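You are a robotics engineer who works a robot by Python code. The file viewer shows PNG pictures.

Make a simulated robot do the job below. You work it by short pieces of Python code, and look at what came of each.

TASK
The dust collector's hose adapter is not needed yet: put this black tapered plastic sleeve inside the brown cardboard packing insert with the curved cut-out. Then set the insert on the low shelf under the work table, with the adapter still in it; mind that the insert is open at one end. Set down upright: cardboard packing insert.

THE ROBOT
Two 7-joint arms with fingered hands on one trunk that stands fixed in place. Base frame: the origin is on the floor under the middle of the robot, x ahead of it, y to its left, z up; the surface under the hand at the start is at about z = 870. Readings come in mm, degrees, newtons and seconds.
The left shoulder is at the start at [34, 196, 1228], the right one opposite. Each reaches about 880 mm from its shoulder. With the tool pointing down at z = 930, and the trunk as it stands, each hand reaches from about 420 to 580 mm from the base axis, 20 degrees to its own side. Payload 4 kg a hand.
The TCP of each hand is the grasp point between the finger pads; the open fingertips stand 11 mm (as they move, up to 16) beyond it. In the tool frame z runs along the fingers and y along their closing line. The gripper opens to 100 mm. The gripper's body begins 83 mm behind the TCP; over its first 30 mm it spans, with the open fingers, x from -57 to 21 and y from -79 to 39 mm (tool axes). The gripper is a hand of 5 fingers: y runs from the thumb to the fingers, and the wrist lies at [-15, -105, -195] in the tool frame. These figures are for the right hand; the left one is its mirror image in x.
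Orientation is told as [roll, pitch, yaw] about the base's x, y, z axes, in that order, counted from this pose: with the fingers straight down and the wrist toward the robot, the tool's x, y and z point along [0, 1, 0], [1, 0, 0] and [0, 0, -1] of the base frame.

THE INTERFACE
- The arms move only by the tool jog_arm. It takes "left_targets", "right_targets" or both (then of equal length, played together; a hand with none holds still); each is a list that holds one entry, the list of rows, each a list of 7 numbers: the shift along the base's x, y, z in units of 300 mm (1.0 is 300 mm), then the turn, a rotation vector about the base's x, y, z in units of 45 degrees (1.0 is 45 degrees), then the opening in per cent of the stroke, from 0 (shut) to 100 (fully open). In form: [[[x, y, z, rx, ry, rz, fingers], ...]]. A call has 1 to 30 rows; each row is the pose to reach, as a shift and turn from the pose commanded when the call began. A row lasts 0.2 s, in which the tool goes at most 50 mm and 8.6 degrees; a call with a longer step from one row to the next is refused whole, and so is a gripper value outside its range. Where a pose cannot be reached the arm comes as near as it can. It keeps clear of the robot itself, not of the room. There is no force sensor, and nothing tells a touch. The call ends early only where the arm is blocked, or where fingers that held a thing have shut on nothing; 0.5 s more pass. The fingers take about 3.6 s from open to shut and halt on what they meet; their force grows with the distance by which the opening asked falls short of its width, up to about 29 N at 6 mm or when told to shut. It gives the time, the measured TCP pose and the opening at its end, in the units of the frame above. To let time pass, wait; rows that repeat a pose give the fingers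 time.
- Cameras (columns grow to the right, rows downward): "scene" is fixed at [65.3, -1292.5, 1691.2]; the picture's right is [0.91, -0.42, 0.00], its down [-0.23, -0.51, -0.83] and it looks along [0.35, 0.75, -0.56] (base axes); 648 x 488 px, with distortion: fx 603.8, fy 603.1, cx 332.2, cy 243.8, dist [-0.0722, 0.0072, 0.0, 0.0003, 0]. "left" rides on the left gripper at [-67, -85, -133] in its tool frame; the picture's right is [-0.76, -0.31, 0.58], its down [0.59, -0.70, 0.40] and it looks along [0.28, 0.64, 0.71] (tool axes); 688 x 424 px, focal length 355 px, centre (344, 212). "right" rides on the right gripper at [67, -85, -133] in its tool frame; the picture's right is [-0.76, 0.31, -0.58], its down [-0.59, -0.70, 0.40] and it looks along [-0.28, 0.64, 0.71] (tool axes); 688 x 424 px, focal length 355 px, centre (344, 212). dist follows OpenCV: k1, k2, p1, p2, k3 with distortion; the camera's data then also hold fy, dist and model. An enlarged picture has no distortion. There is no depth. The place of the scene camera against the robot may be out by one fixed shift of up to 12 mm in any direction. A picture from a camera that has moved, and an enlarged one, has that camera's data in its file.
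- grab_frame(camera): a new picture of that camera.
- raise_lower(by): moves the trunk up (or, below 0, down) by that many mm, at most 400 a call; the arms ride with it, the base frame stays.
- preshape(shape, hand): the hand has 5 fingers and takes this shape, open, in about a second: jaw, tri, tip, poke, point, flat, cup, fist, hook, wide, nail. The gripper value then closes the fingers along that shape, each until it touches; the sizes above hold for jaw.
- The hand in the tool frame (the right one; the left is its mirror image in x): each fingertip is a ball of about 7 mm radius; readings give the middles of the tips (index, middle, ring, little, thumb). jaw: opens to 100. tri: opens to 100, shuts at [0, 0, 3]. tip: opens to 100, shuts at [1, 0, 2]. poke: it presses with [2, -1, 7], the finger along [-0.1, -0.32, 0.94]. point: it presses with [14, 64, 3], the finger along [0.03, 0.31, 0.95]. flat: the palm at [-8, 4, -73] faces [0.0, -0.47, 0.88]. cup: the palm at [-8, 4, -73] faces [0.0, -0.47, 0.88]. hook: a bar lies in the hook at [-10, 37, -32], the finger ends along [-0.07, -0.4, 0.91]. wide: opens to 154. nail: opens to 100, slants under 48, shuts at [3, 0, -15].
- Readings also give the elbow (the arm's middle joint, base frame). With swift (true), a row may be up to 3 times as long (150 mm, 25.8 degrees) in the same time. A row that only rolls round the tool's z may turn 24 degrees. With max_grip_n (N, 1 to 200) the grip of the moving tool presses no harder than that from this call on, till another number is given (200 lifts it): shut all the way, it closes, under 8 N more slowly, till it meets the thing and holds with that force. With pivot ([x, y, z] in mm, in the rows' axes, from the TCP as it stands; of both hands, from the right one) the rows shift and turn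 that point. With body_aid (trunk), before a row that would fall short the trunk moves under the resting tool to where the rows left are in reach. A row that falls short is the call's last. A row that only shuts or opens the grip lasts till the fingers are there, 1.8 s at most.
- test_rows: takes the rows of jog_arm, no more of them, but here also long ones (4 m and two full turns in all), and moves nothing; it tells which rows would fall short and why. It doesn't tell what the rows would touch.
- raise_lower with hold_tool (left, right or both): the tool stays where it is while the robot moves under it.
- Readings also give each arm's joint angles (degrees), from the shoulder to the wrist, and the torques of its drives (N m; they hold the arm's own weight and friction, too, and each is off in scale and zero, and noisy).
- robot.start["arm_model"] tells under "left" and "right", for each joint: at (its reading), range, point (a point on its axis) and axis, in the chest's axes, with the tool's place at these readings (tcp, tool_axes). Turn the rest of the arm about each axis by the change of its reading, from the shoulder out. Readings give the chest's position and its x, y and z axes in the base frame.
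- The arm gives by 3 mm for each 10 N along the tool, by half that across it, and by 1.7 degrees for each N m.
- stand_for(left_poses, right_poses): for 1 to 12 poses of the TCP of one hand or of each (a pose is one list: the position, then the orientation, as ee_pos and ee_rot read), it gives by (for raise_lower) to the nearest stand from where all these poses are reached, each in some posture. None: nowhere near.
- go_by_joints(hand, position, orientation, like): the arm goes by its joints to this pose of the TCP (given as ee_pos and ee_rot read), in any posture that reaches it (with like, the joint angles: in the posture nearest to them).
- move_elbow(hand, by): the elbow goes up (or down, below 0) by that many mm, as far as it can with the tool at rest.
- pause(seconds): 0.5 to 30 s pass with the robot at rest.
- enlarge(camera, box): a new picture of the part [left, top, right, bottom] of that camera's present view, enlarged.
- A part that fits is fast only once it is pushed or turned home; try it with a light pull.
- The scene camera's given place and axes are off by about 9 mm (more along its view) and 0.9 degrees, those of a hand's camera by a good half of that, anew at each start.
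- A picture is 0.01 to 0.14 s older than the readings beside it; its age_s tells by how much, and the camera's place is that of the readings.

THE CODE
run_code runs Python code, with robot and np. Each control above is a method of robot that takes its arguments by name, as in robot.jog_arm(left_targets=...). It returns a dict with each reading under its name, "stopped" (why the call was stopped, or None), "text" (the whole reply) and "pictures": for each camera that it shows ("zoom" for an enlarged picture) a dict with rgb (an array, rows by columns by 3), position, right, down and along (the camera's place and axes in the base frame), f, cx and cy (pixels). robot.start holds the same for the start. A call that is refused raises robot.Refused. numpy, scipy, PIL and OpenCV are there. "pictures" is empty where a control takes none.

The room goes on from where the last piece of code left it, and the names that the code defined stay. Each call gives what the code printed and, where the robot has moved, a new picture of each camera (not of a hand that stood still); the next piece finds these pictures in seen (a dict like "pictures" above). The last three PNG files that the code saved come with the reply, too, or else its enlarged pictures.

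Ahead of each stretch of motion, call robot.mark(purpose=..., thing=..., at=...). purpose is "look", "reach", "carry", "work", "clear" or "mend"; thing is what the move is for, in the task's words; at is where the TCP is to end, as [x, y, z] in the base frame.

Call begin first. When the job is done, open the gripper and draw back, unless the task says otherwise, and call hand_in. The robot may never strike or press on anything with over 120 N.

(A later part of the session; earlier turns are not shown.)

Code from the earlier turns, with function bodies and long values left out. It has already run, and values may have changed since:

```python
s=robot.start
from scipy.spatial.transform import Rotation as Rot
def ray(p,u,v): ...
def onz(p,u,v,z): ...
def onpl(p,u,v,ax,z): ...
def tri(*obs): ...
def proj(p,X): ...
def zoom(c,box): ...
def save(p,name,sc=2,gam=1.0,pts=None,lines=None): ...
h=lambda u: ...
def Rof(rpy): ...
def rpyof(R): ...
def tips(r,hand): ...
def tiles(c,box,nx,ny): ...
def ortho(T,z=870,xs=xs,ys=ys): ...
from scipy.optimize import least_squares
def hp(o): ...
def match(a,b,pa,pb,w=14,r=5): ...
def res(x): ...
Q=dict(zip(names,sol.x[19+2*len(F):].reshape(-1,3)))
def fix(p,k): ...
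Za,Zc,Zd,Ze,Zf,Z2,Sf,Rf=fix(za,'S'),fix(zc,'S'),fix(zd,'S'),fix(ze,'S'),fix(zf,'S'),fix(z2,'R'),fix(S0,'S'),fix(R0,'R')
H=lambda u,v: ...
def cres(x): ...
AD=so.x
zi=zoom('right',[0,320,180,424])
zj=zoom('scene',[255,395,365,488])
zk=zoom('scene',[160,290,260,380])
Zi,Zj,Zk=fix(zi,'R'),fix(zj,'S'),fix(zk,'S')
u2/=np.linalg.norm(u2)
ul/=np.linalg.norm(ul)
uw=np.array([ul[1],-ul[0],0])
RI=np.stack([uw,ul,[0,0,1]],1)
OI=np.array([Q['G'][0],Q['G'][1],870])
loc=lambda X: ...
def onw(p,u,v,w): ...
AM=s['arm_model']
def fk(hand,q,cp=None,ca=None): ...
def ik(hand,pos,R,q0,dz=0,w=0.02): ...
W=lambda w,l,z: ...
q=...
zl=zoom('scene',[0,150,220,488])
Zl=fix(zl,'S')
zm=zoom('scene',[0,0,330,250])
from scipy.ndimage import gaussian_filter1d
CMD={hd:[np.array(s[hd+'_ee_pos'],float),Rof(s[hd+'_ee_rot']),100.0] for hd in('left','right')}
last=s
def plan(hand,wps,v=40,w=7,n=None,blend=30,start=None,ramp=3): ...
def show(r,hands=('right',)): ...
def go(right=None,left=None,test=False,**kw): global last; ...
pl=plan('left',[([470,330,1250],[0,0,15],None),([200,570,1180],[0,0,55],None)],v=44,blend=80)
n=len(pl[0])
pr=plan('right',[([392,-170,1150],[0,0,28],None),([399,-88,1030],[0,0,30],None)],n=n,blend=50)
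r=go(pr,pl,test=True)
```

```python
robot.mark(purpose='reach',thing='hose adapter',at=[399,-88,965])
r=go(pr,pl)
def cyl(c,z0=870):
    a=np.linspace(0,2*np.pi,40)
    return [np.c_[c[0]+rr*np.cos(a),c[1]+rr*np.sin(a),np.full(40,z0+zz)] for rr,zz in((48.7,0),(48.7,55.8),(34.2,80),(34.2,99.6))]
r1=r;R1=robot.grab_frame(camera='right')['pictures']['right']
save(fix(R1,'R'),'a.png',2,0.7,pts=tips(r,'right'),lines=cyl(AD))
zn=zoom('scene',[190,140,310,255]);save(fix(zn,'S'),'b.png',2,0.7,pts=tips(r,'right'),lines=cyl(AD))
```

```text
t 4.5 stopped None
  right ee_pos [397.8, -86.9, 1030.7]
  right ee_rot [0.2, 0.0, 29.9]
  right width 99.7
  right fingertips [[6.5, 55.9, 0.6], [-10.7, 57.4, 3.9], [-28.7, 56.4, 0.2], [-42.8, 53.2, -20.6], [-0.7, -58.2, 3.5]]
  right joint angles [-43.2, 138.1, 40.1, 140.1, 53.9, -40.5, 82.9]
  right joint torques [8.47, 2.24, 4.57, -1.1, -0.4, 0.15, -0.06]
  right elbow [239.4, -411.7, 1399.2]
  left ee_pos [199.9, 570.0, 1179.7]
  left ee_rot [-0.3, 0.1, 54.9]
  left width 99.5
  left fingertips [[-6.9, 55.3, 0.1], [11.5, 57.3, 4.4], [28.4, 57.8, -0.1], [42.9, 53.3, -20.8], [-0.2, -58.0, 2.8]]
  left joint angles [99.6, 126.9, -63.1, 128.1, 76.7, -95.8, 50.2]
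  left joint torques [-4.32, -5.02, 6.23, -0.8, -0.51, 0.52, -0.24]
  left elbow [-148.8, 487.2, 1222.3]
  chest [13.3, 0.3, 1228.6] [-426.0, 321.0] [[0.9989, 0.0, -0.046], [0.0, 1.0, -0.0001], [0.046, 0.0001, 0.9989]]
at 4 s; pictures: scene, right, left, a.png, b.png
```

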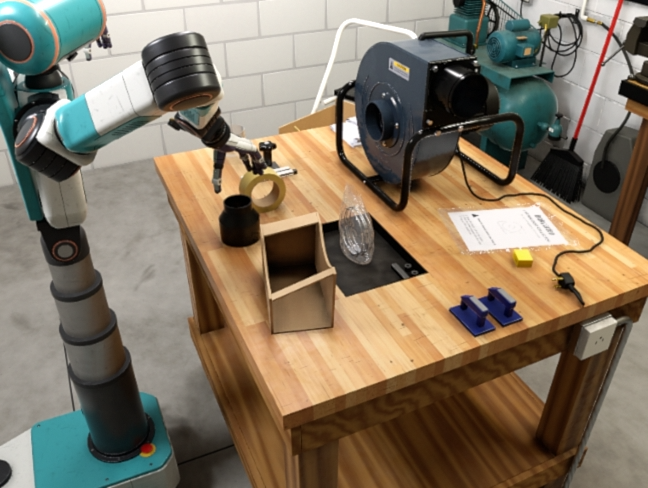

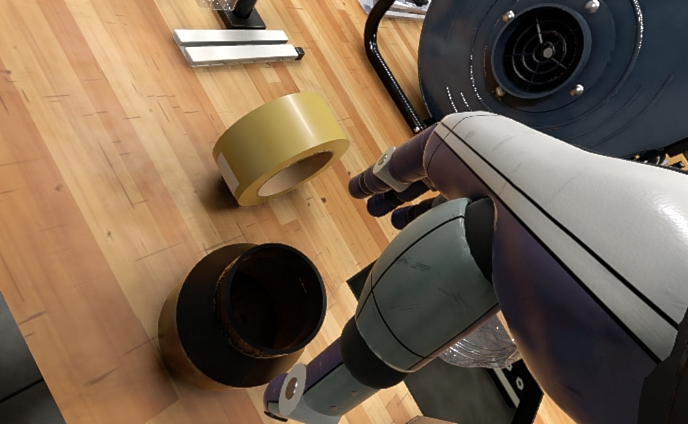

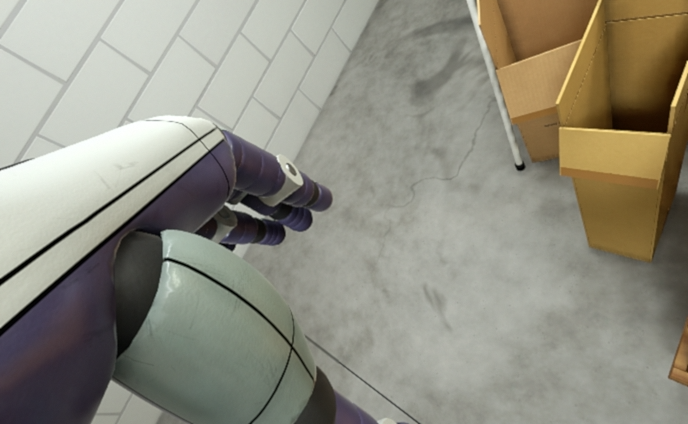

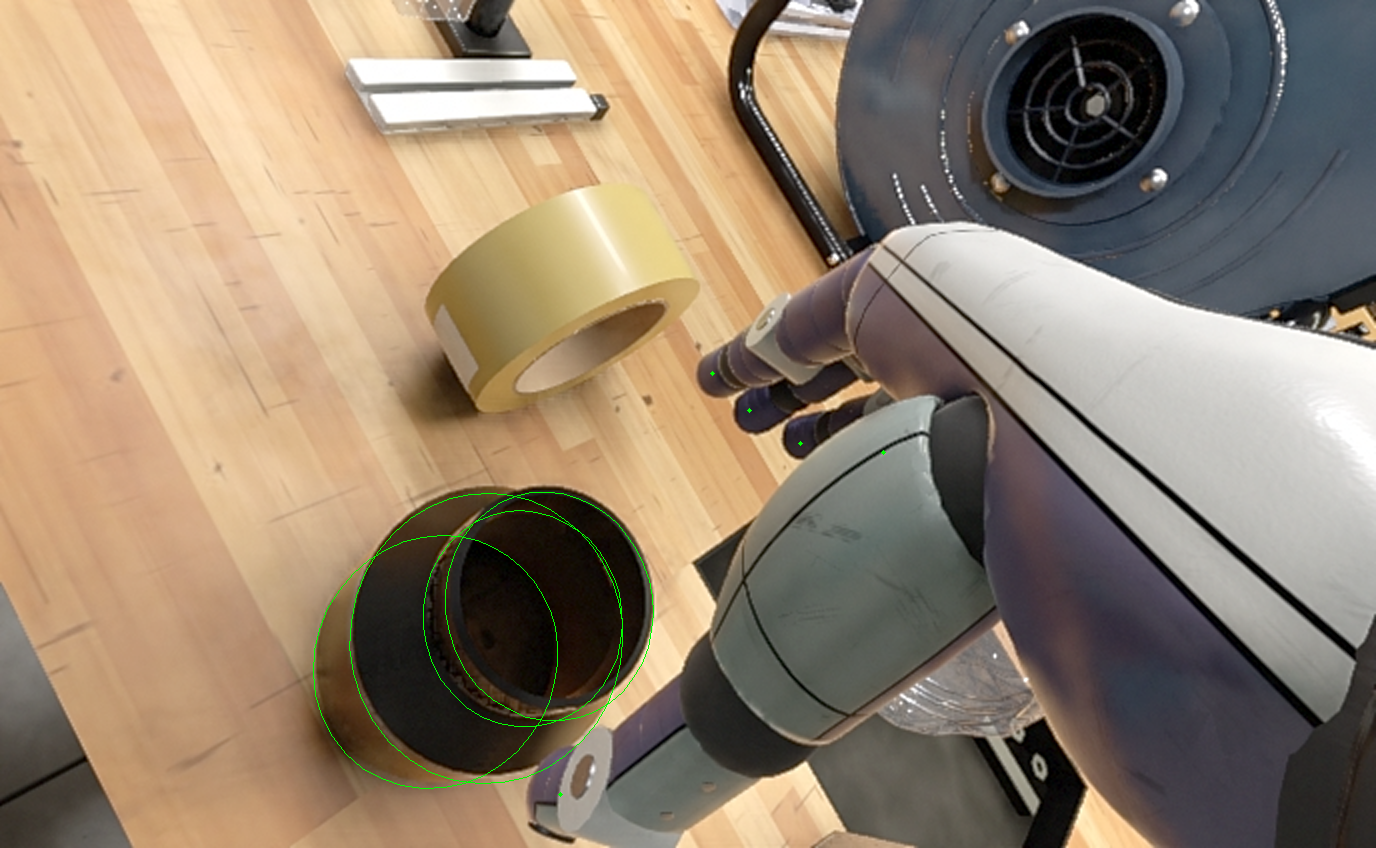

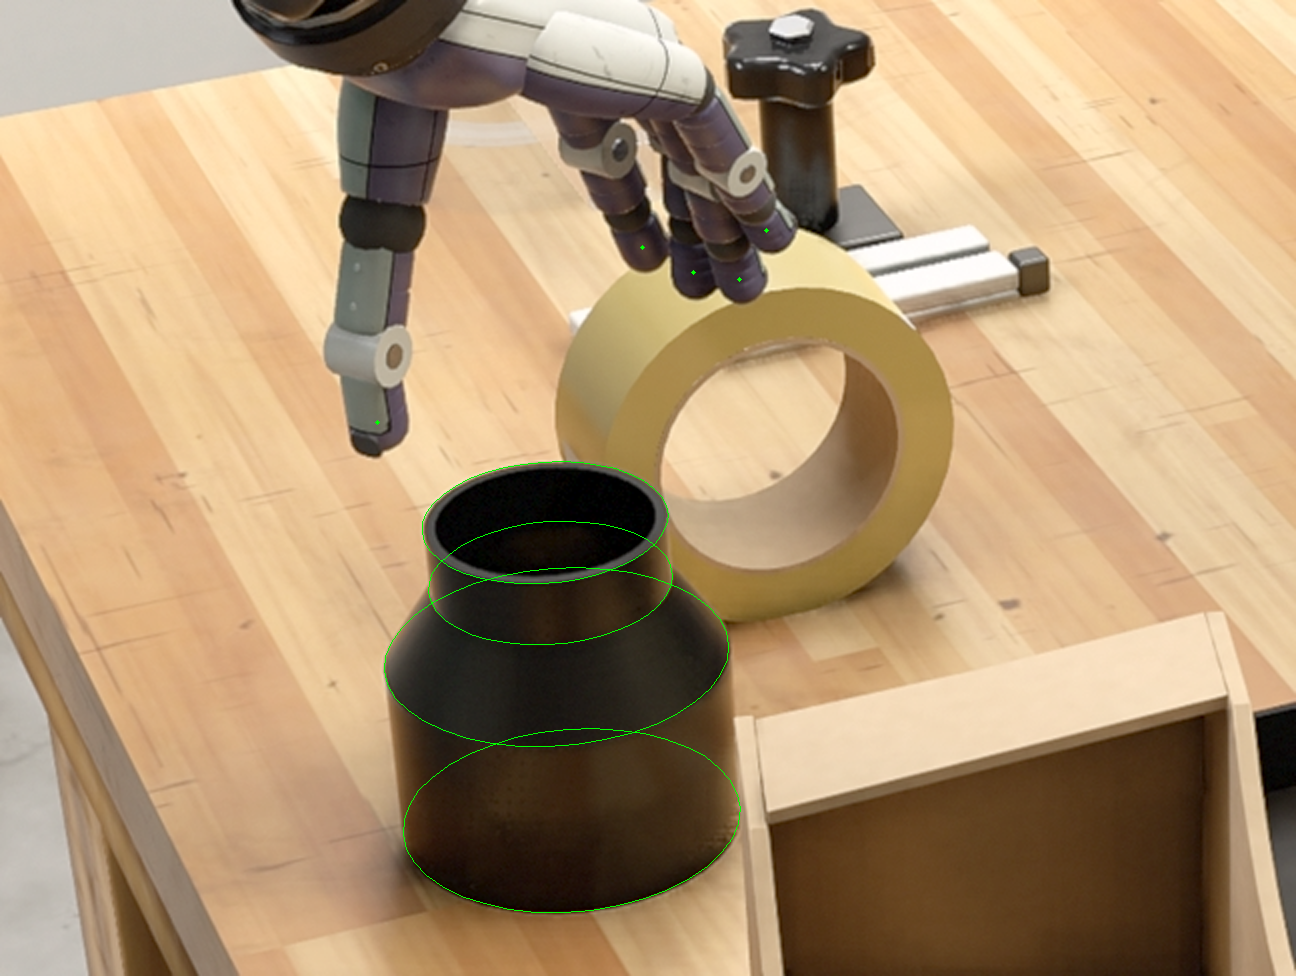

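```python
p=plan('right',[([399,-86,967],None,84)],v=22,ramp=2)
rows=p[0]+[p[0][-1][:6]+[58]]*2;p[1][2]=58.
r=go((rows,p[1]),max_grip_n=14)
print(tips(r,'right'))
R2=robot.grab_frame(camera='right')['pictures']['right']
save(fix(R2,'R'),'a.png',2,0.7,pts=tips(r,'right'),lines=cyl(AD))
zn=zoom('scene',[190,150,310,255]);save(fix(zn,'S'),'b.png',2,0.6,pts=tips(r,'right'),lines=cyl(AD))
```

```text
t 7.2 stopped None
  right ee_pos [398.2, -85.5, 967.4]
  right ee_rot [0.3, 0.1, 29.9]
  right width 57.6
  right fingertips [[6.3, 36.7, 4.1], [-11.0, 37.5, 3.6], [-26.6, 30.2, 1.2], [-41.8, 31.5, -11.6], [0.1, -38.4, 2.6]]
  right joint angles [-56.8, 138.4, 40.9, 138.5, 38.1, -44.5, 90.2]
  right joint torques [9.81, 1.99, 4.47, -0.37, -0.35, 0.21, -0.11]
  right elbow [278.4, -411.4, 1347.7]
  chest [13.3, 0.2, 1228.6] [-426.0, 321.0] [[0.9989, 0.0, -0.046], [0.0, 1.0, -0.0001], [0.046, 0.0001, 0.9989]]
[[ 426.9  -61.7  963.3]
 [ 436.2  -76.3  963.7]
 [ 437.6  -93.5  966. ]
 [ 446.4 -106.1  978.7]
 [ 364.9 -104.5  964.9]]
at 7 s; pictures: scene, right, a.png, b.png
```

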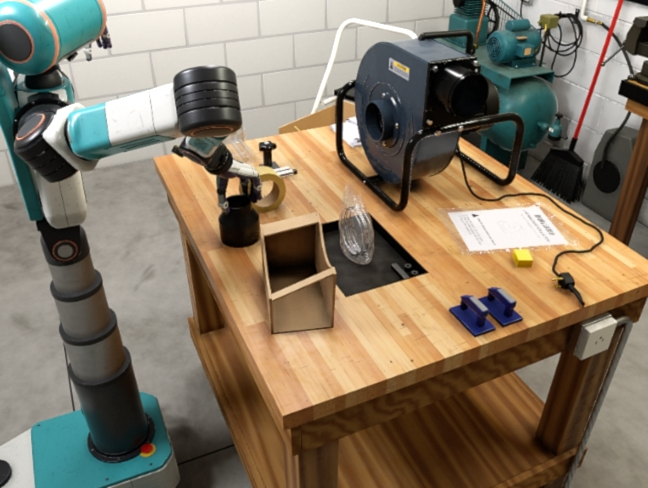

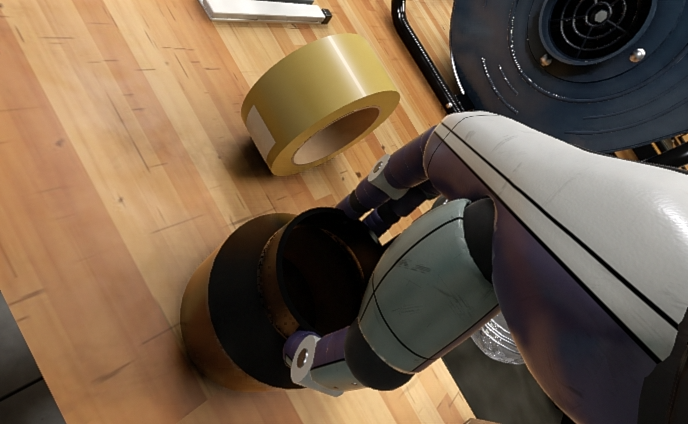

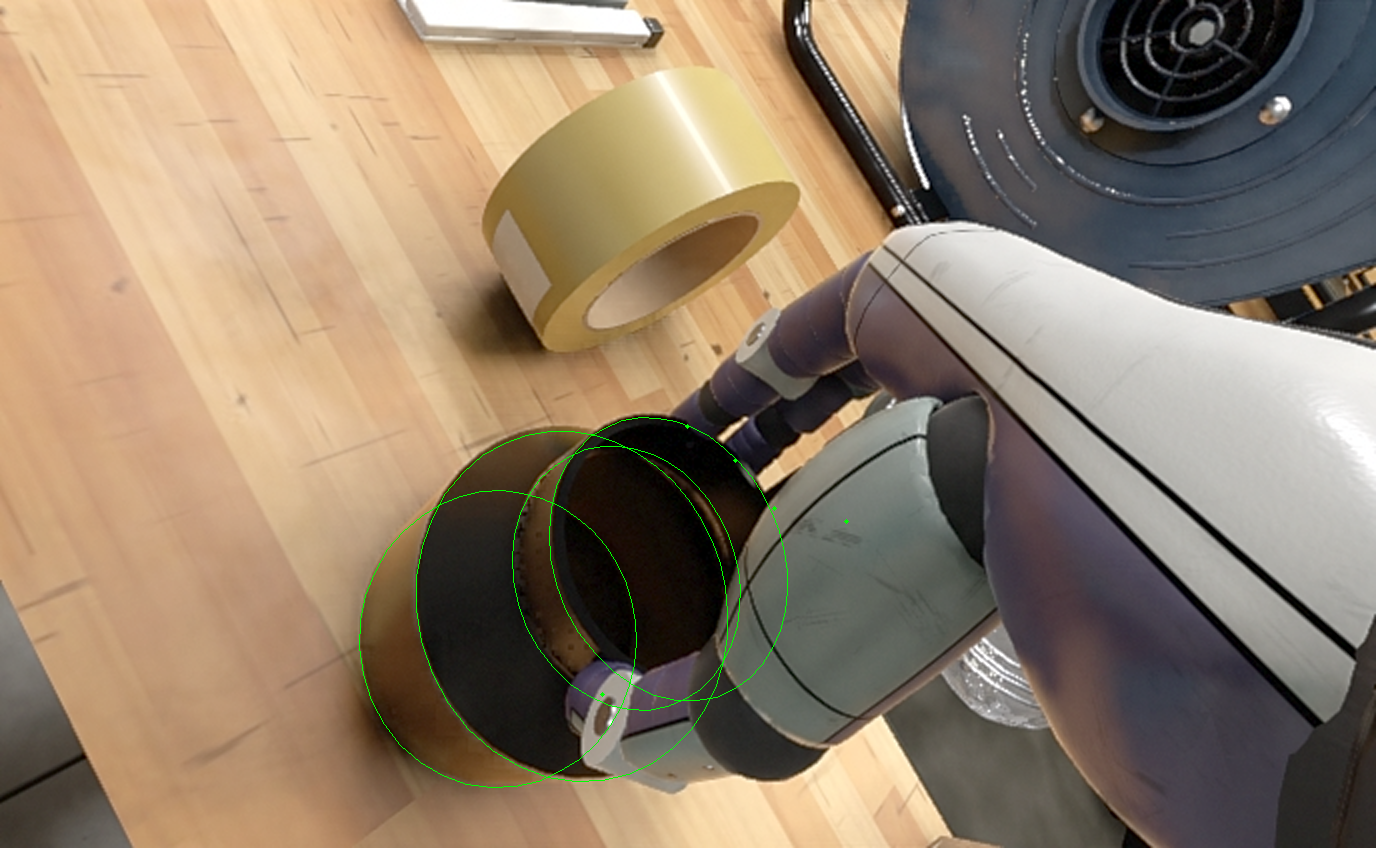

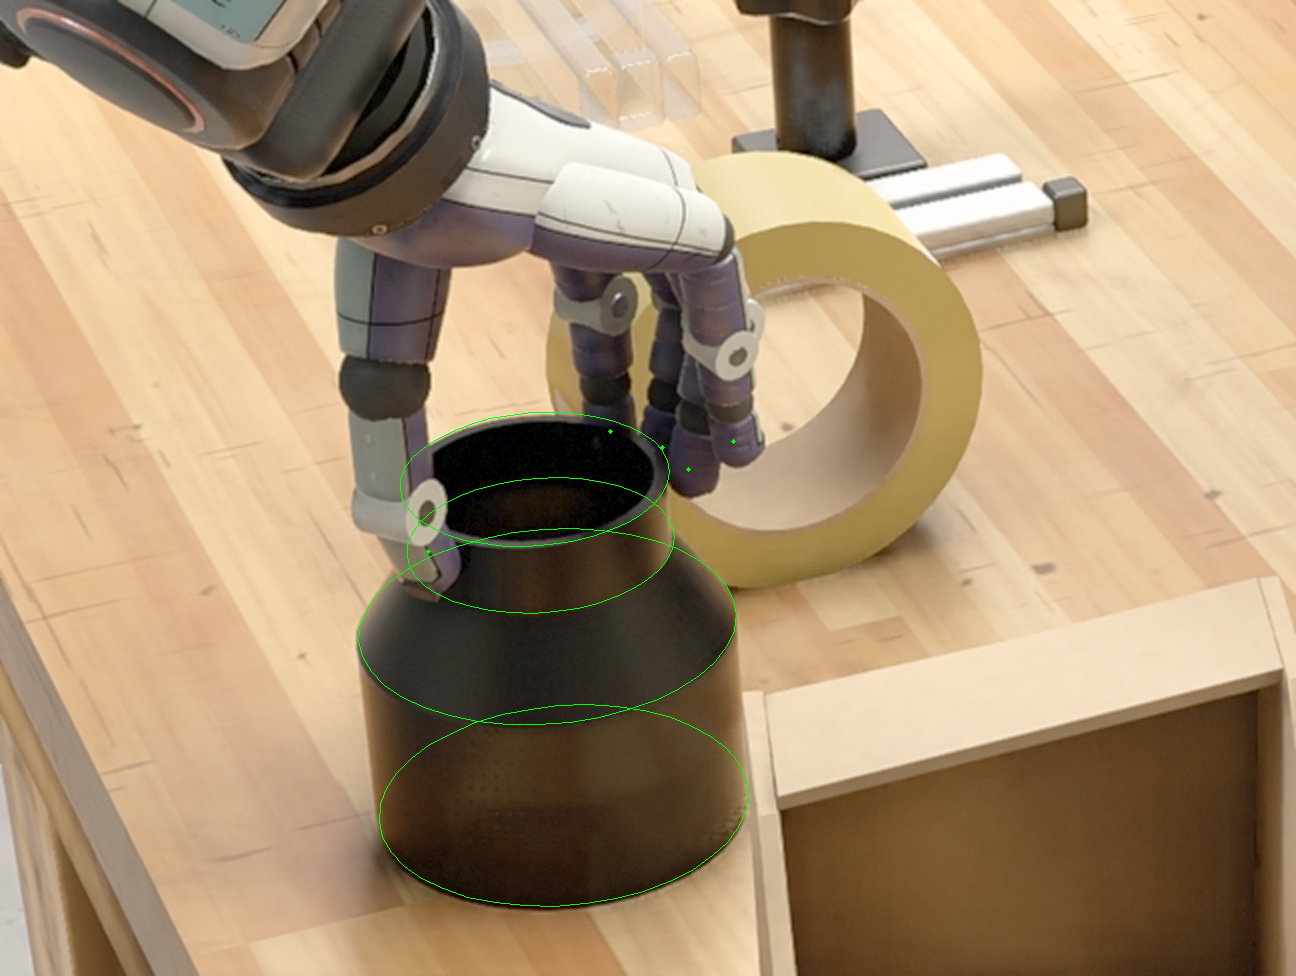

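```python
robot.mark(purpose='carry',thing='hose adapter',at=W(60,100,102).round().tolist())
CMD['right'][2]=53.
r=go(plan('right',[([399,-86,992],None,53)],v=12,ramp=2))
print(tips(r,'right'))
R3=robot.grab_frame(camera='right')['pictures']['right']
save(fix(R3,'R'),'a.png',2,0.7,pts=tips(r,'right'),lines=cyl(AD,895))
zn=zoom('scene',[190,150,310,255]);save(fix(zn,'S'),'b.png',2,0.6,pts=tips(r,'right'),lines=cyl(AD,895))
```

```text
t 8.5 stopped None
  right ee_pos [397.7, -85.4, 992.5]
  right ee_rot [0.3, 0.0, 29.9]
  right width 56.4
  right fingertips [[6.3, 36.7, 4.1], [-11.0, 37.5, 3.6], [-27.4, 28.3, -0.4], [-41.9, 28.4, -12.0], [0.8, -38.8, 4.6]]
  right joint angles [-51.6, 138.2, 40.7, 139.5, 43.7, -43.1, 88.0]
  right joint torques [9.63, 2.24, 4.69, -0.83, -0.35, 0.22, -0.1]
  right elbow [265.3, -411.0, 1369.2]
  chest [13.5, 0.1, 1228.6] [-426.0, 321.0] [[0.9989, 0.0, -0.0461], [0.0, 1.0, 0.0], [0.0461, 0.0, 0.9989]]
[[ 426.4  -61.6  988.4]
 [ 435.7  -76.2  988.8]
 [ 435.9  -95.   992.8]
 [ 443.2 -107.6 1004.3]
 [ 363.7 -104.   987.9]]
at 8 s; pictures: scene, right, a.png, b.png
```

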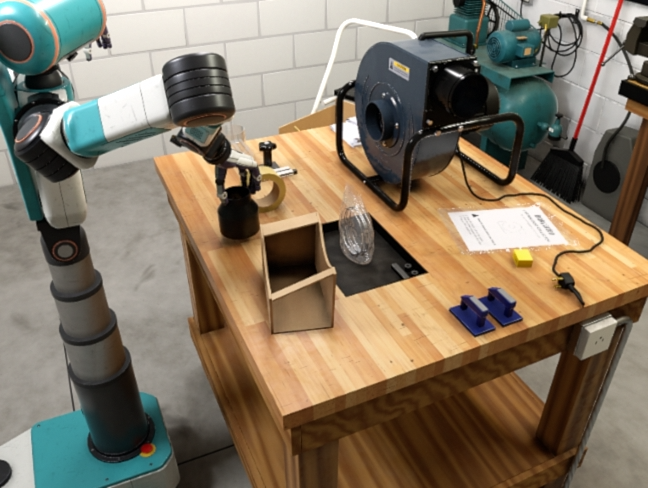

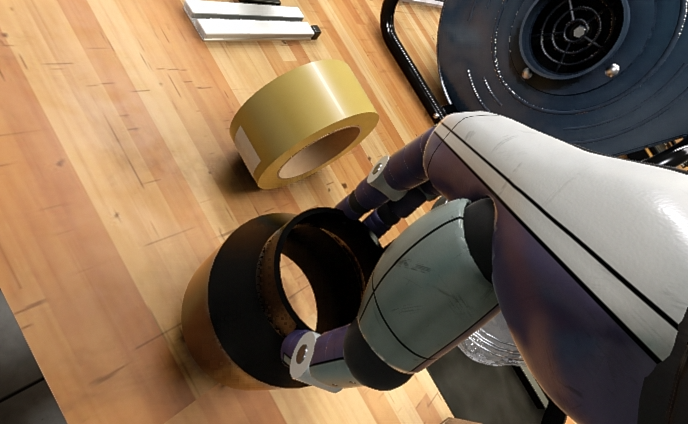

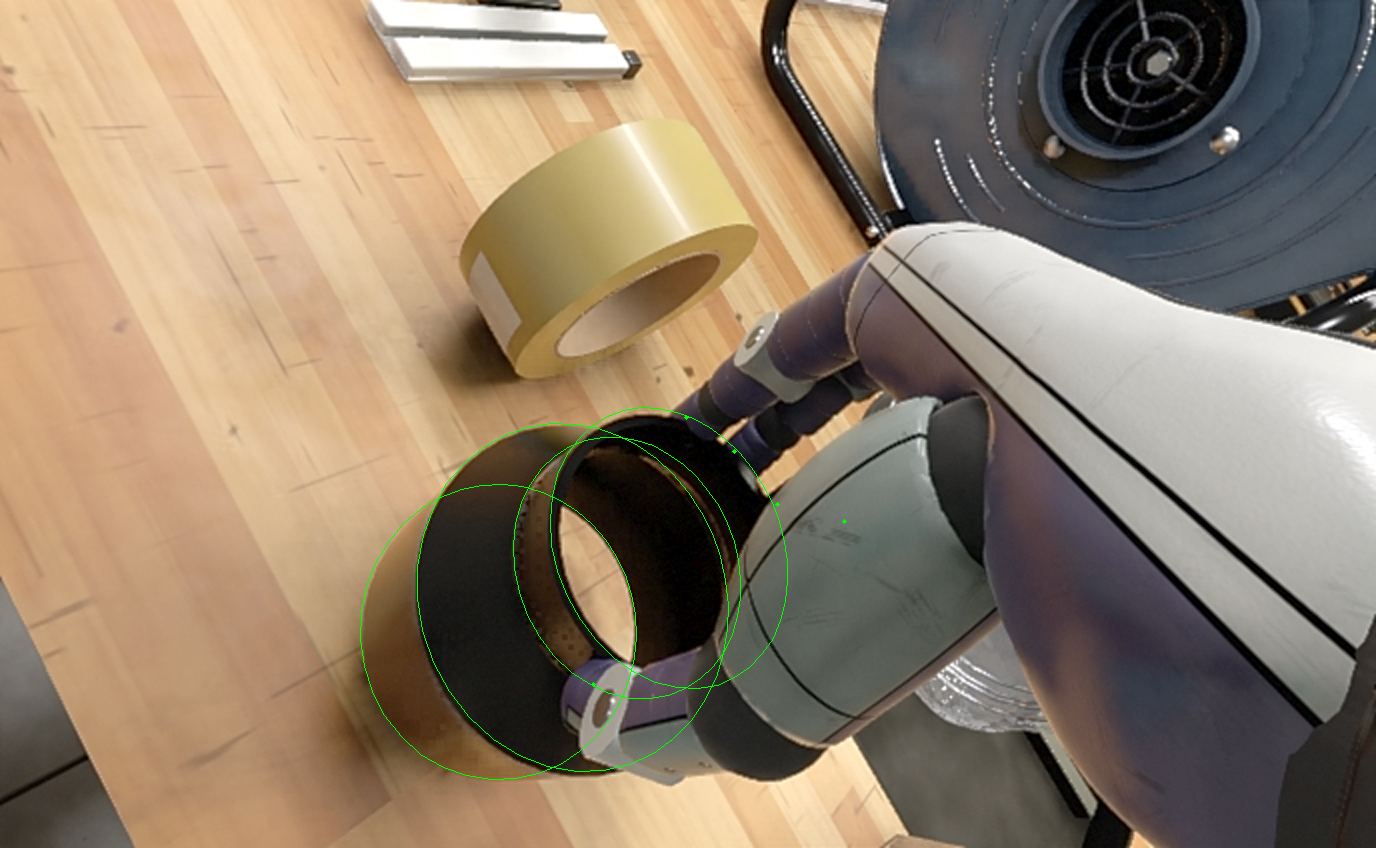

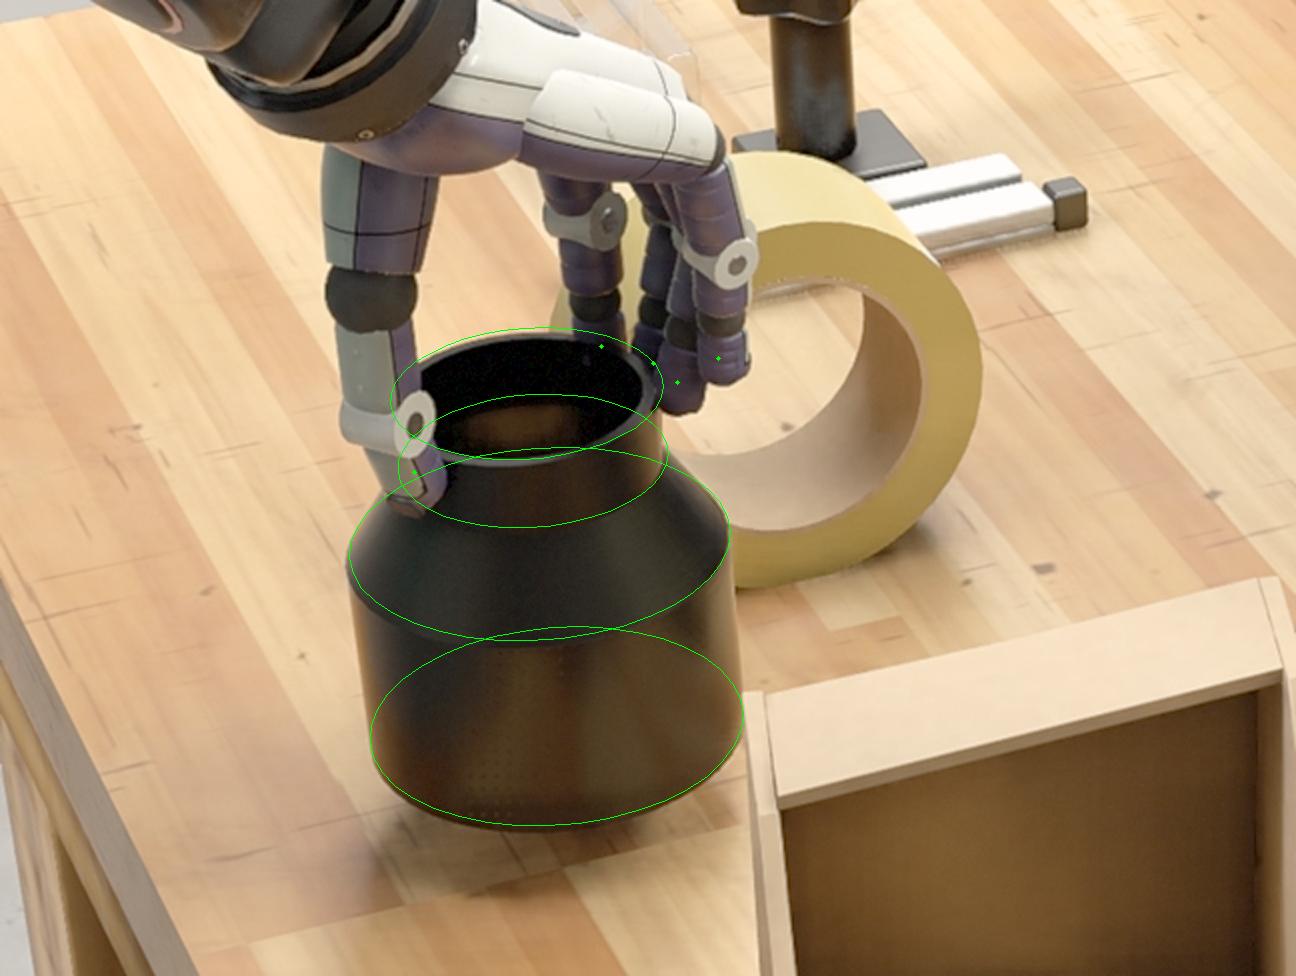

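```python
def ins_lines(O=None,R=None):
    O=OI if O is None else O;R=RI if R is None else R
    near=[(0,0),(-14,101),(9,101),(40,83),(74,79.6),(109,86),(139,109),(160,129),(205,129),(223,0),(0,0)]
    far=[(1,0),(-22,151),(1.6,152),(32,133),(62,120.7),(95,116),(129,127),(156,151),(202,151),(223,0),(1,0)]
    L=[[(0,l,z) for l,z in near],[(124,l,z) for l,z in far],[(119.5,l,z) for l,z in far[1:9]],[(4.5,162,128),(119.5,162,151)],[(0,205,129),(124,202,151)],[(4.5,-1,102),(119.5,-2,152)],[(0,0,0),(124,1,0)]]
    return [O+np.array(x,float)@R.T for x in L]
Rp=Rof([0,0,-50]);off=np.array([-2.3,-0.6,0])
tp=W(60,100,0)-Rp@off;print(tp)
p=plan('right',[([402,-100,1150],[0,0,20],None),([tp[0],tp[1],1150],[0,0,-50],None)],v=35,w=6.5,blend=25)
go(p,test=True)
print((np.array(p[0])[:,:3]*300+CMD['right'][0]))
p2=plan('right',[([402,-100,1150],[0,0,20],None),([tp[0],tp[1],1150],[0,0,-50],None),([tp[0],tp[1],973],[0,0,-50],None)],v=40,w=7,blend=10)
go(p2,test=True)
```

```text
[ 431.3 -368.6  870. ]
every row is in reach
right fingertips at the last pose, as now bent (base frame): [[458.0, -393.0, 1147.0], [445.0, -404.0, 1147.0], [426.0, -408.0, 1151.0], [416.0, -418.0, 1163.0], [405.0, -339.0, 1147.0]]
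[[ 399.2  -87.  1003.1]
 [ 399.6  -89.  1025.3]
 [ 400.3  -91.9 1058.7]
 [ 400.9  -94.9 1091.9]
 [ 401.7  -99.1 1123.2]
 [ 403.  -110.1 1143.8]
 [ 405.3 -130.4 1149.5]
 [ 407.9 -153.9 1150. ]
 [ 410.5 -177.8 1150. ]
 [ 413.1 -201.6 1150. ]
 [ 415.7 -225.5 1150. ]
 [ 418.3 -249.3 1150. ]
 [ 420.9 -273.2 1150. ]
 [ 423.5 -297.  1150. ]
 [ 426.1 -320.9 1150. ]
 [ 428.7 -344.7 1150. ]
 [ 430.5 -360.6 1150. ]
 [ 431.3 -368.6 1150. ]]
every row is in reach
right fingertips at the last pose, as now bent (base frame): [[458.0, -393.0, 970.0], [445.0, -404.0, 970.0], [426.0, -408.0, 974.0], [416.0, -418.0, 986.0], [405.0, -339.0, 970.0]]
at 8 s; pictures: scene
```

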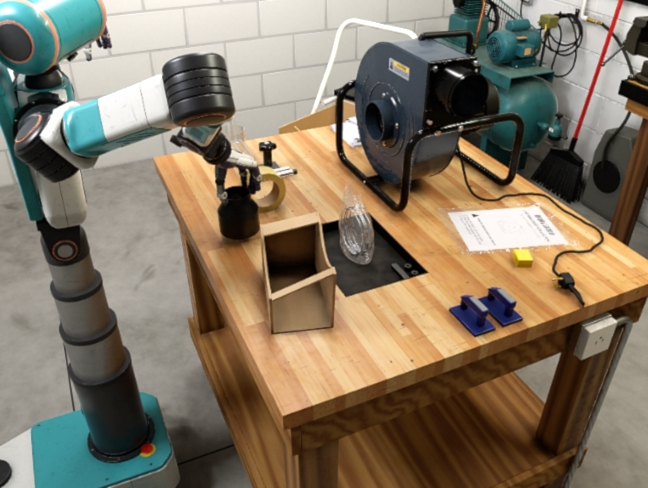

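```python
p=plan('right',[([404,-135,1147],[0,0,8],None),([tp[0],tp[1]+6,1147],[0,0,-48],None),([tp[0],tp[1],1118],[0,0,-50],None)],v=35,w=6.5,blend=20)
print((np.array(p[0])[:,:3]*300+CMD['right'][0]))
r=go(p)
def adpose(r):
    R=Rof(r['right_ee_rot']);c=np.array(r['right_ee_pos'])+R@np.array([-2.3,-0.6,99]);return c
c=adpose(r);print(c,loc(c))
R4=robot.grab_frame(camera='right')['pictures']['right']
save(fix(R4,'R'),'a.png',2,0.7,pts=tips(r,'right'),lines=cyl(c,c[2])[:1]+cyl(c,874.5)[:1]+ins_lines())
zn=zoom('scene',[220,150,380,340]);save(fix(zn,'S'),'b.png',2,0.7,pts=tips(r,'right'),lines=cyl(c,c[2])+cyl(c,874.5)[:1]+ins_lines())
```

```text
[[ 399.3  -89.3 1002.5]
 [ 400.   -95.9 1023.4]
 [ 401.  -105.8 1054.7]
 [ 402.  -115.8 1086.1]
 [ 403.1 -125.9 1117. ]
 [ 404.6 -139.7 1140.3]
 [ 407.2 -161.5 1146.7]
 [ 410.1 -186.2 1147. ]
 [ 413.1 -211.  1147. ]
 [ 416.1 -235.9 1147. ]
 [ 419.1 -260.7 1147. ]
 [ 422.1 -285.5 1147. ]
 [ 425.1 -310.4 1147. ]
 [ 428.  -335.1 1146.7]
 [ 430.4 -356.5 1140.7]
 [ 431.2 -365.4 1127. ]
 [ 431.3 -368.6 1118. ]]
t 12.4 stopped None
  right ee_pos [429.2, -369.8, 1118.0]
  right ee_rot [-0.1, -0.1, -49.7]
  right width 55.3
  right fingertips [[6.3, 36.7, 4.1], [-11.0, 37.5, 3.6], [-27.4, 28.3, -0.4], [-41.9, 28.4, -12.0], [0.8, -38.8, 4.6]]
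  right joint angles [-12.6, 120.1, 18.1, 128.4, 75.7, -78.6, 103.0]
  right joint torques [7.14, 7.86, 5.26, -2.0, -0.6, 0.0, -0.09]
  right elbow [110.8, -486.2, 1394.2]
  chest [13.3, -0.1, 1228.1] [-426.0, 321.0] [[0.9989, 0.0, -0.0461], [0.0, 1.0, 0.0002], [0.0461, -0.0002, 0.9989]]
[ 427.  -371.1 1019. ] [ 58.3  98.  149. ]
at 12 s; pictures: scene, right, a.png, b.png
```

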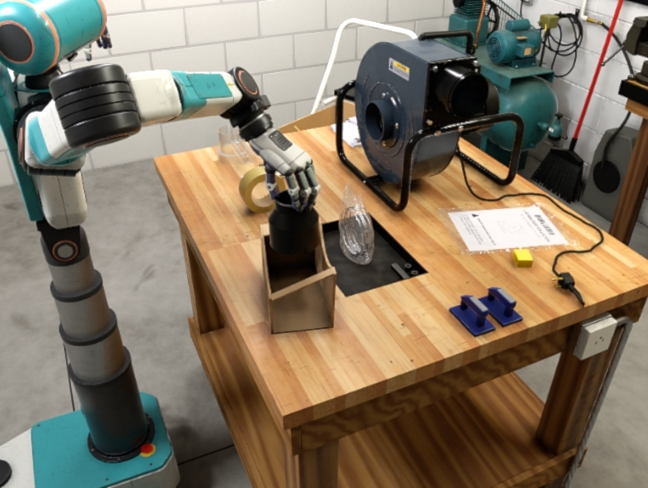

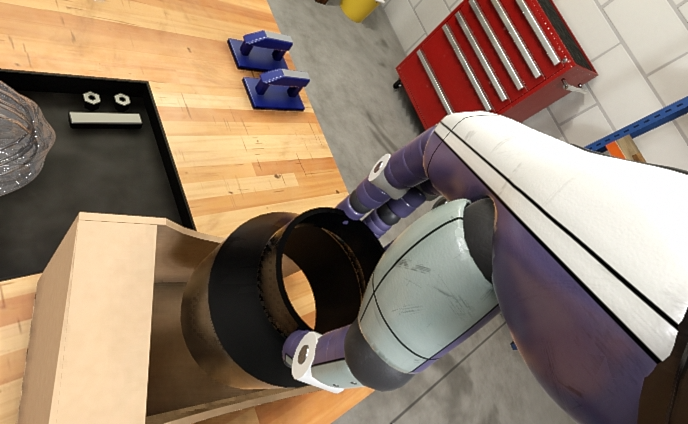

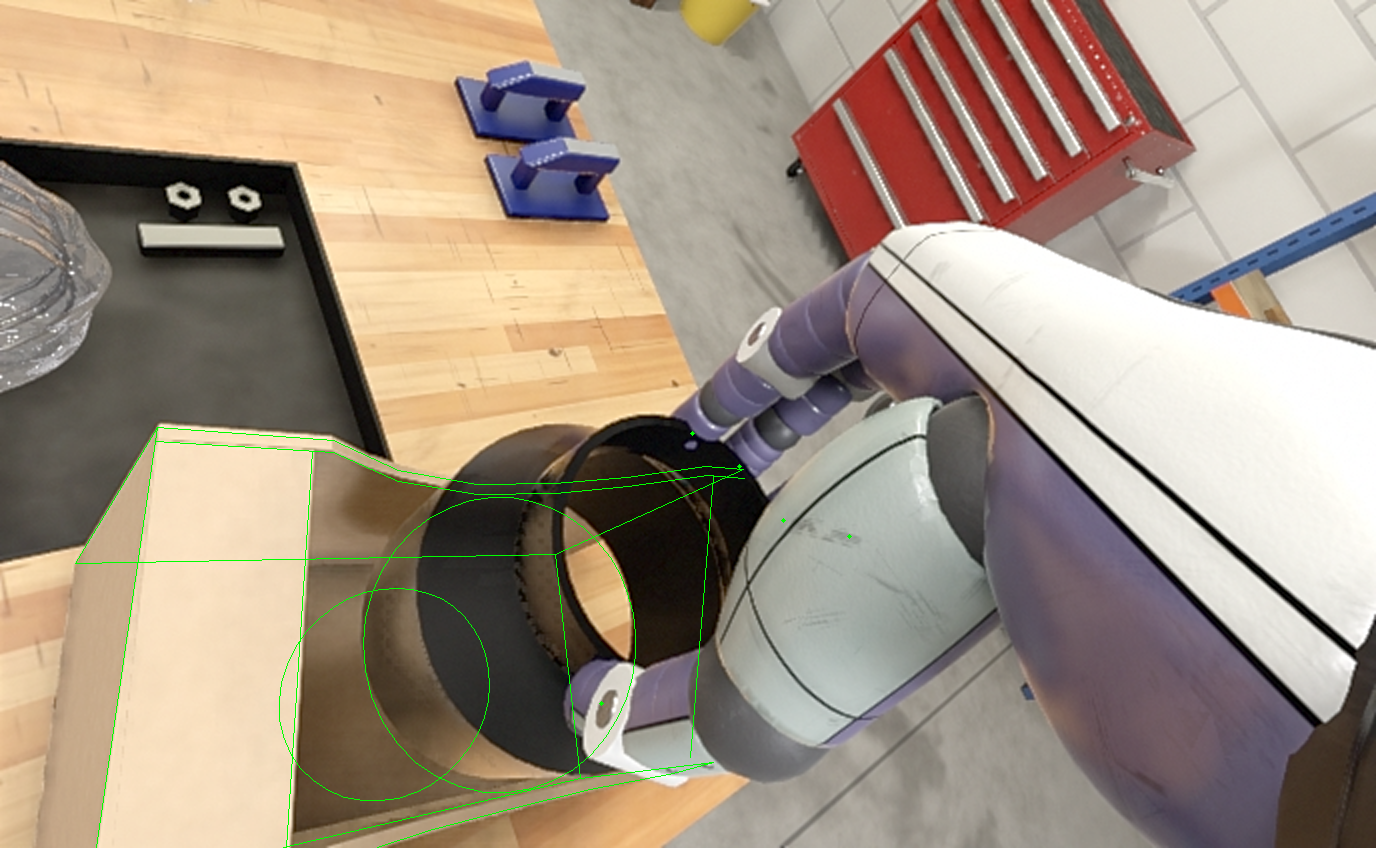

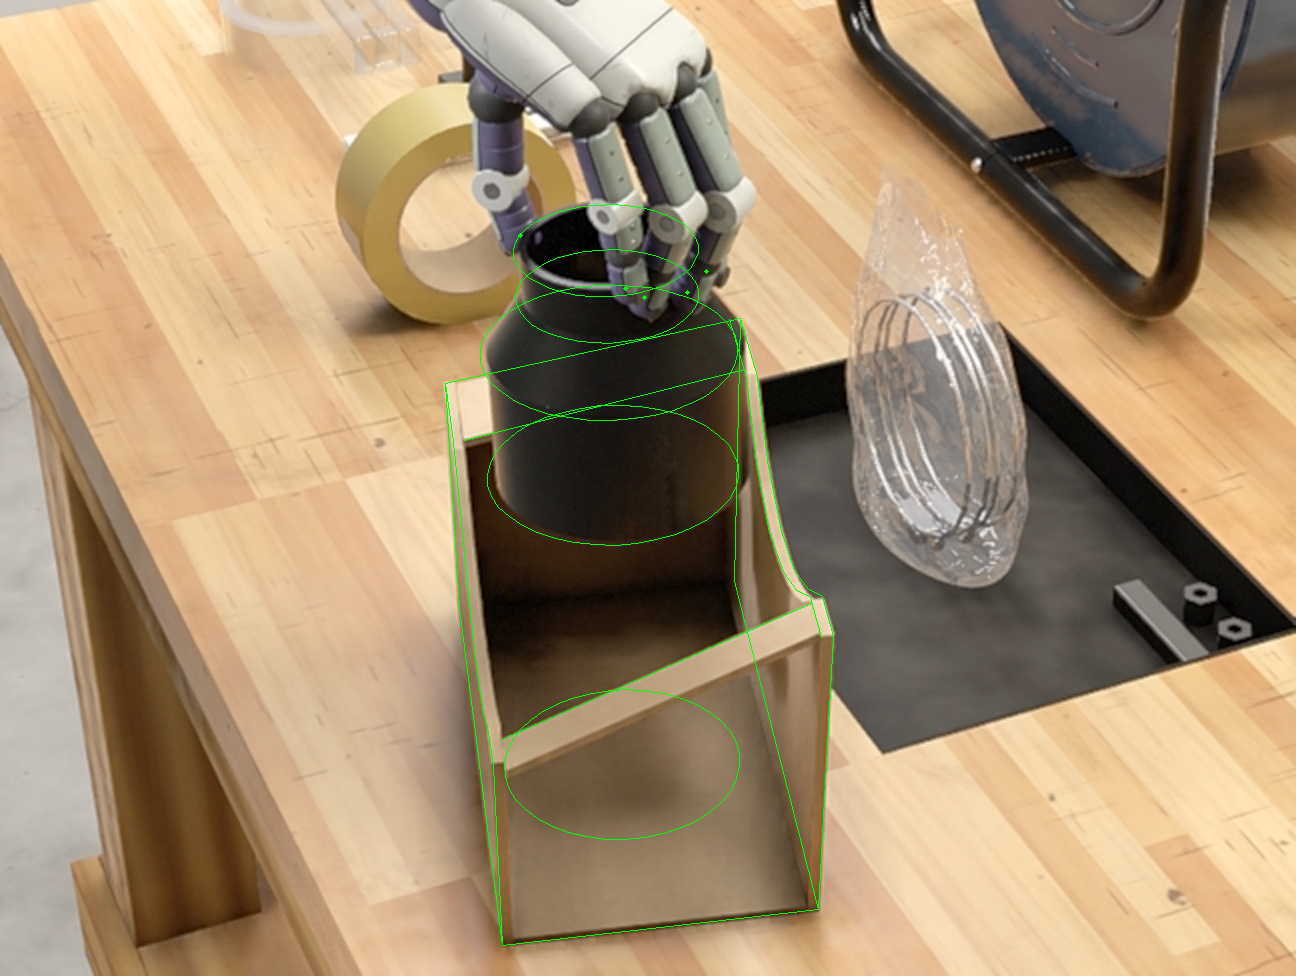

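```python
tq=np.array([tp[0],tp[1],973.0])-0.7*uw
r=go(plan('right',[(tq,None,None)],v=22,ramp=4))
c=adpose(r);print(c,loc(c))
R5=robot.grab_frame(camera='right')['pictures']['right']
c=W(60.5,100,4.5)
save(fix(R5,'R'),'a.png',2,0.7,pts=tips(r,'right'),lines=cyl(c,c[2])+ins_lines())
zn=zoom('scene',[230,190,370,340]);save(fix(zn,'S'),'b.png',2,0.6,pts=tips(r,'right'),lines=cyl(c,c[2])+ins_lines())
```

```text
t 14.9 stopped None
  right ee_pos [429.3, -367.6, 973.7]
  right ee_rot [0.2, 0.1, -49.7]
  right width 55.4
  right fingertips [[6.3, 36.7, 4.1], [-11.0, 37.5, 3.6], [-27.0, 29.1, 1.4], [-41.9, 28.4, -12.0], [-1.2, -39.3, 4.5]]
  right joint angles [-36.3, 119.9, 16.1, 129.7, 53.5, -69.8, 121.6]
  right joint torques [8.33, 6.26, 4.79, -0.7, -0.48, -0.21, -0.09]
  right elbow [170.6, -489.3, 1347.9]
  chest [13.5, 0.1, 1228.1] [-426.0, 321.0] [[0.9989, 0.0, -0.0464], [0.0, 1.0, 0.0], [0.0464, 0.0, 0.9989]]
[ 427.3 -368.3  874.7] [ 57.9 100.8   4.7]
at 15 s; pictures: scene, right, a.png, b.png
```

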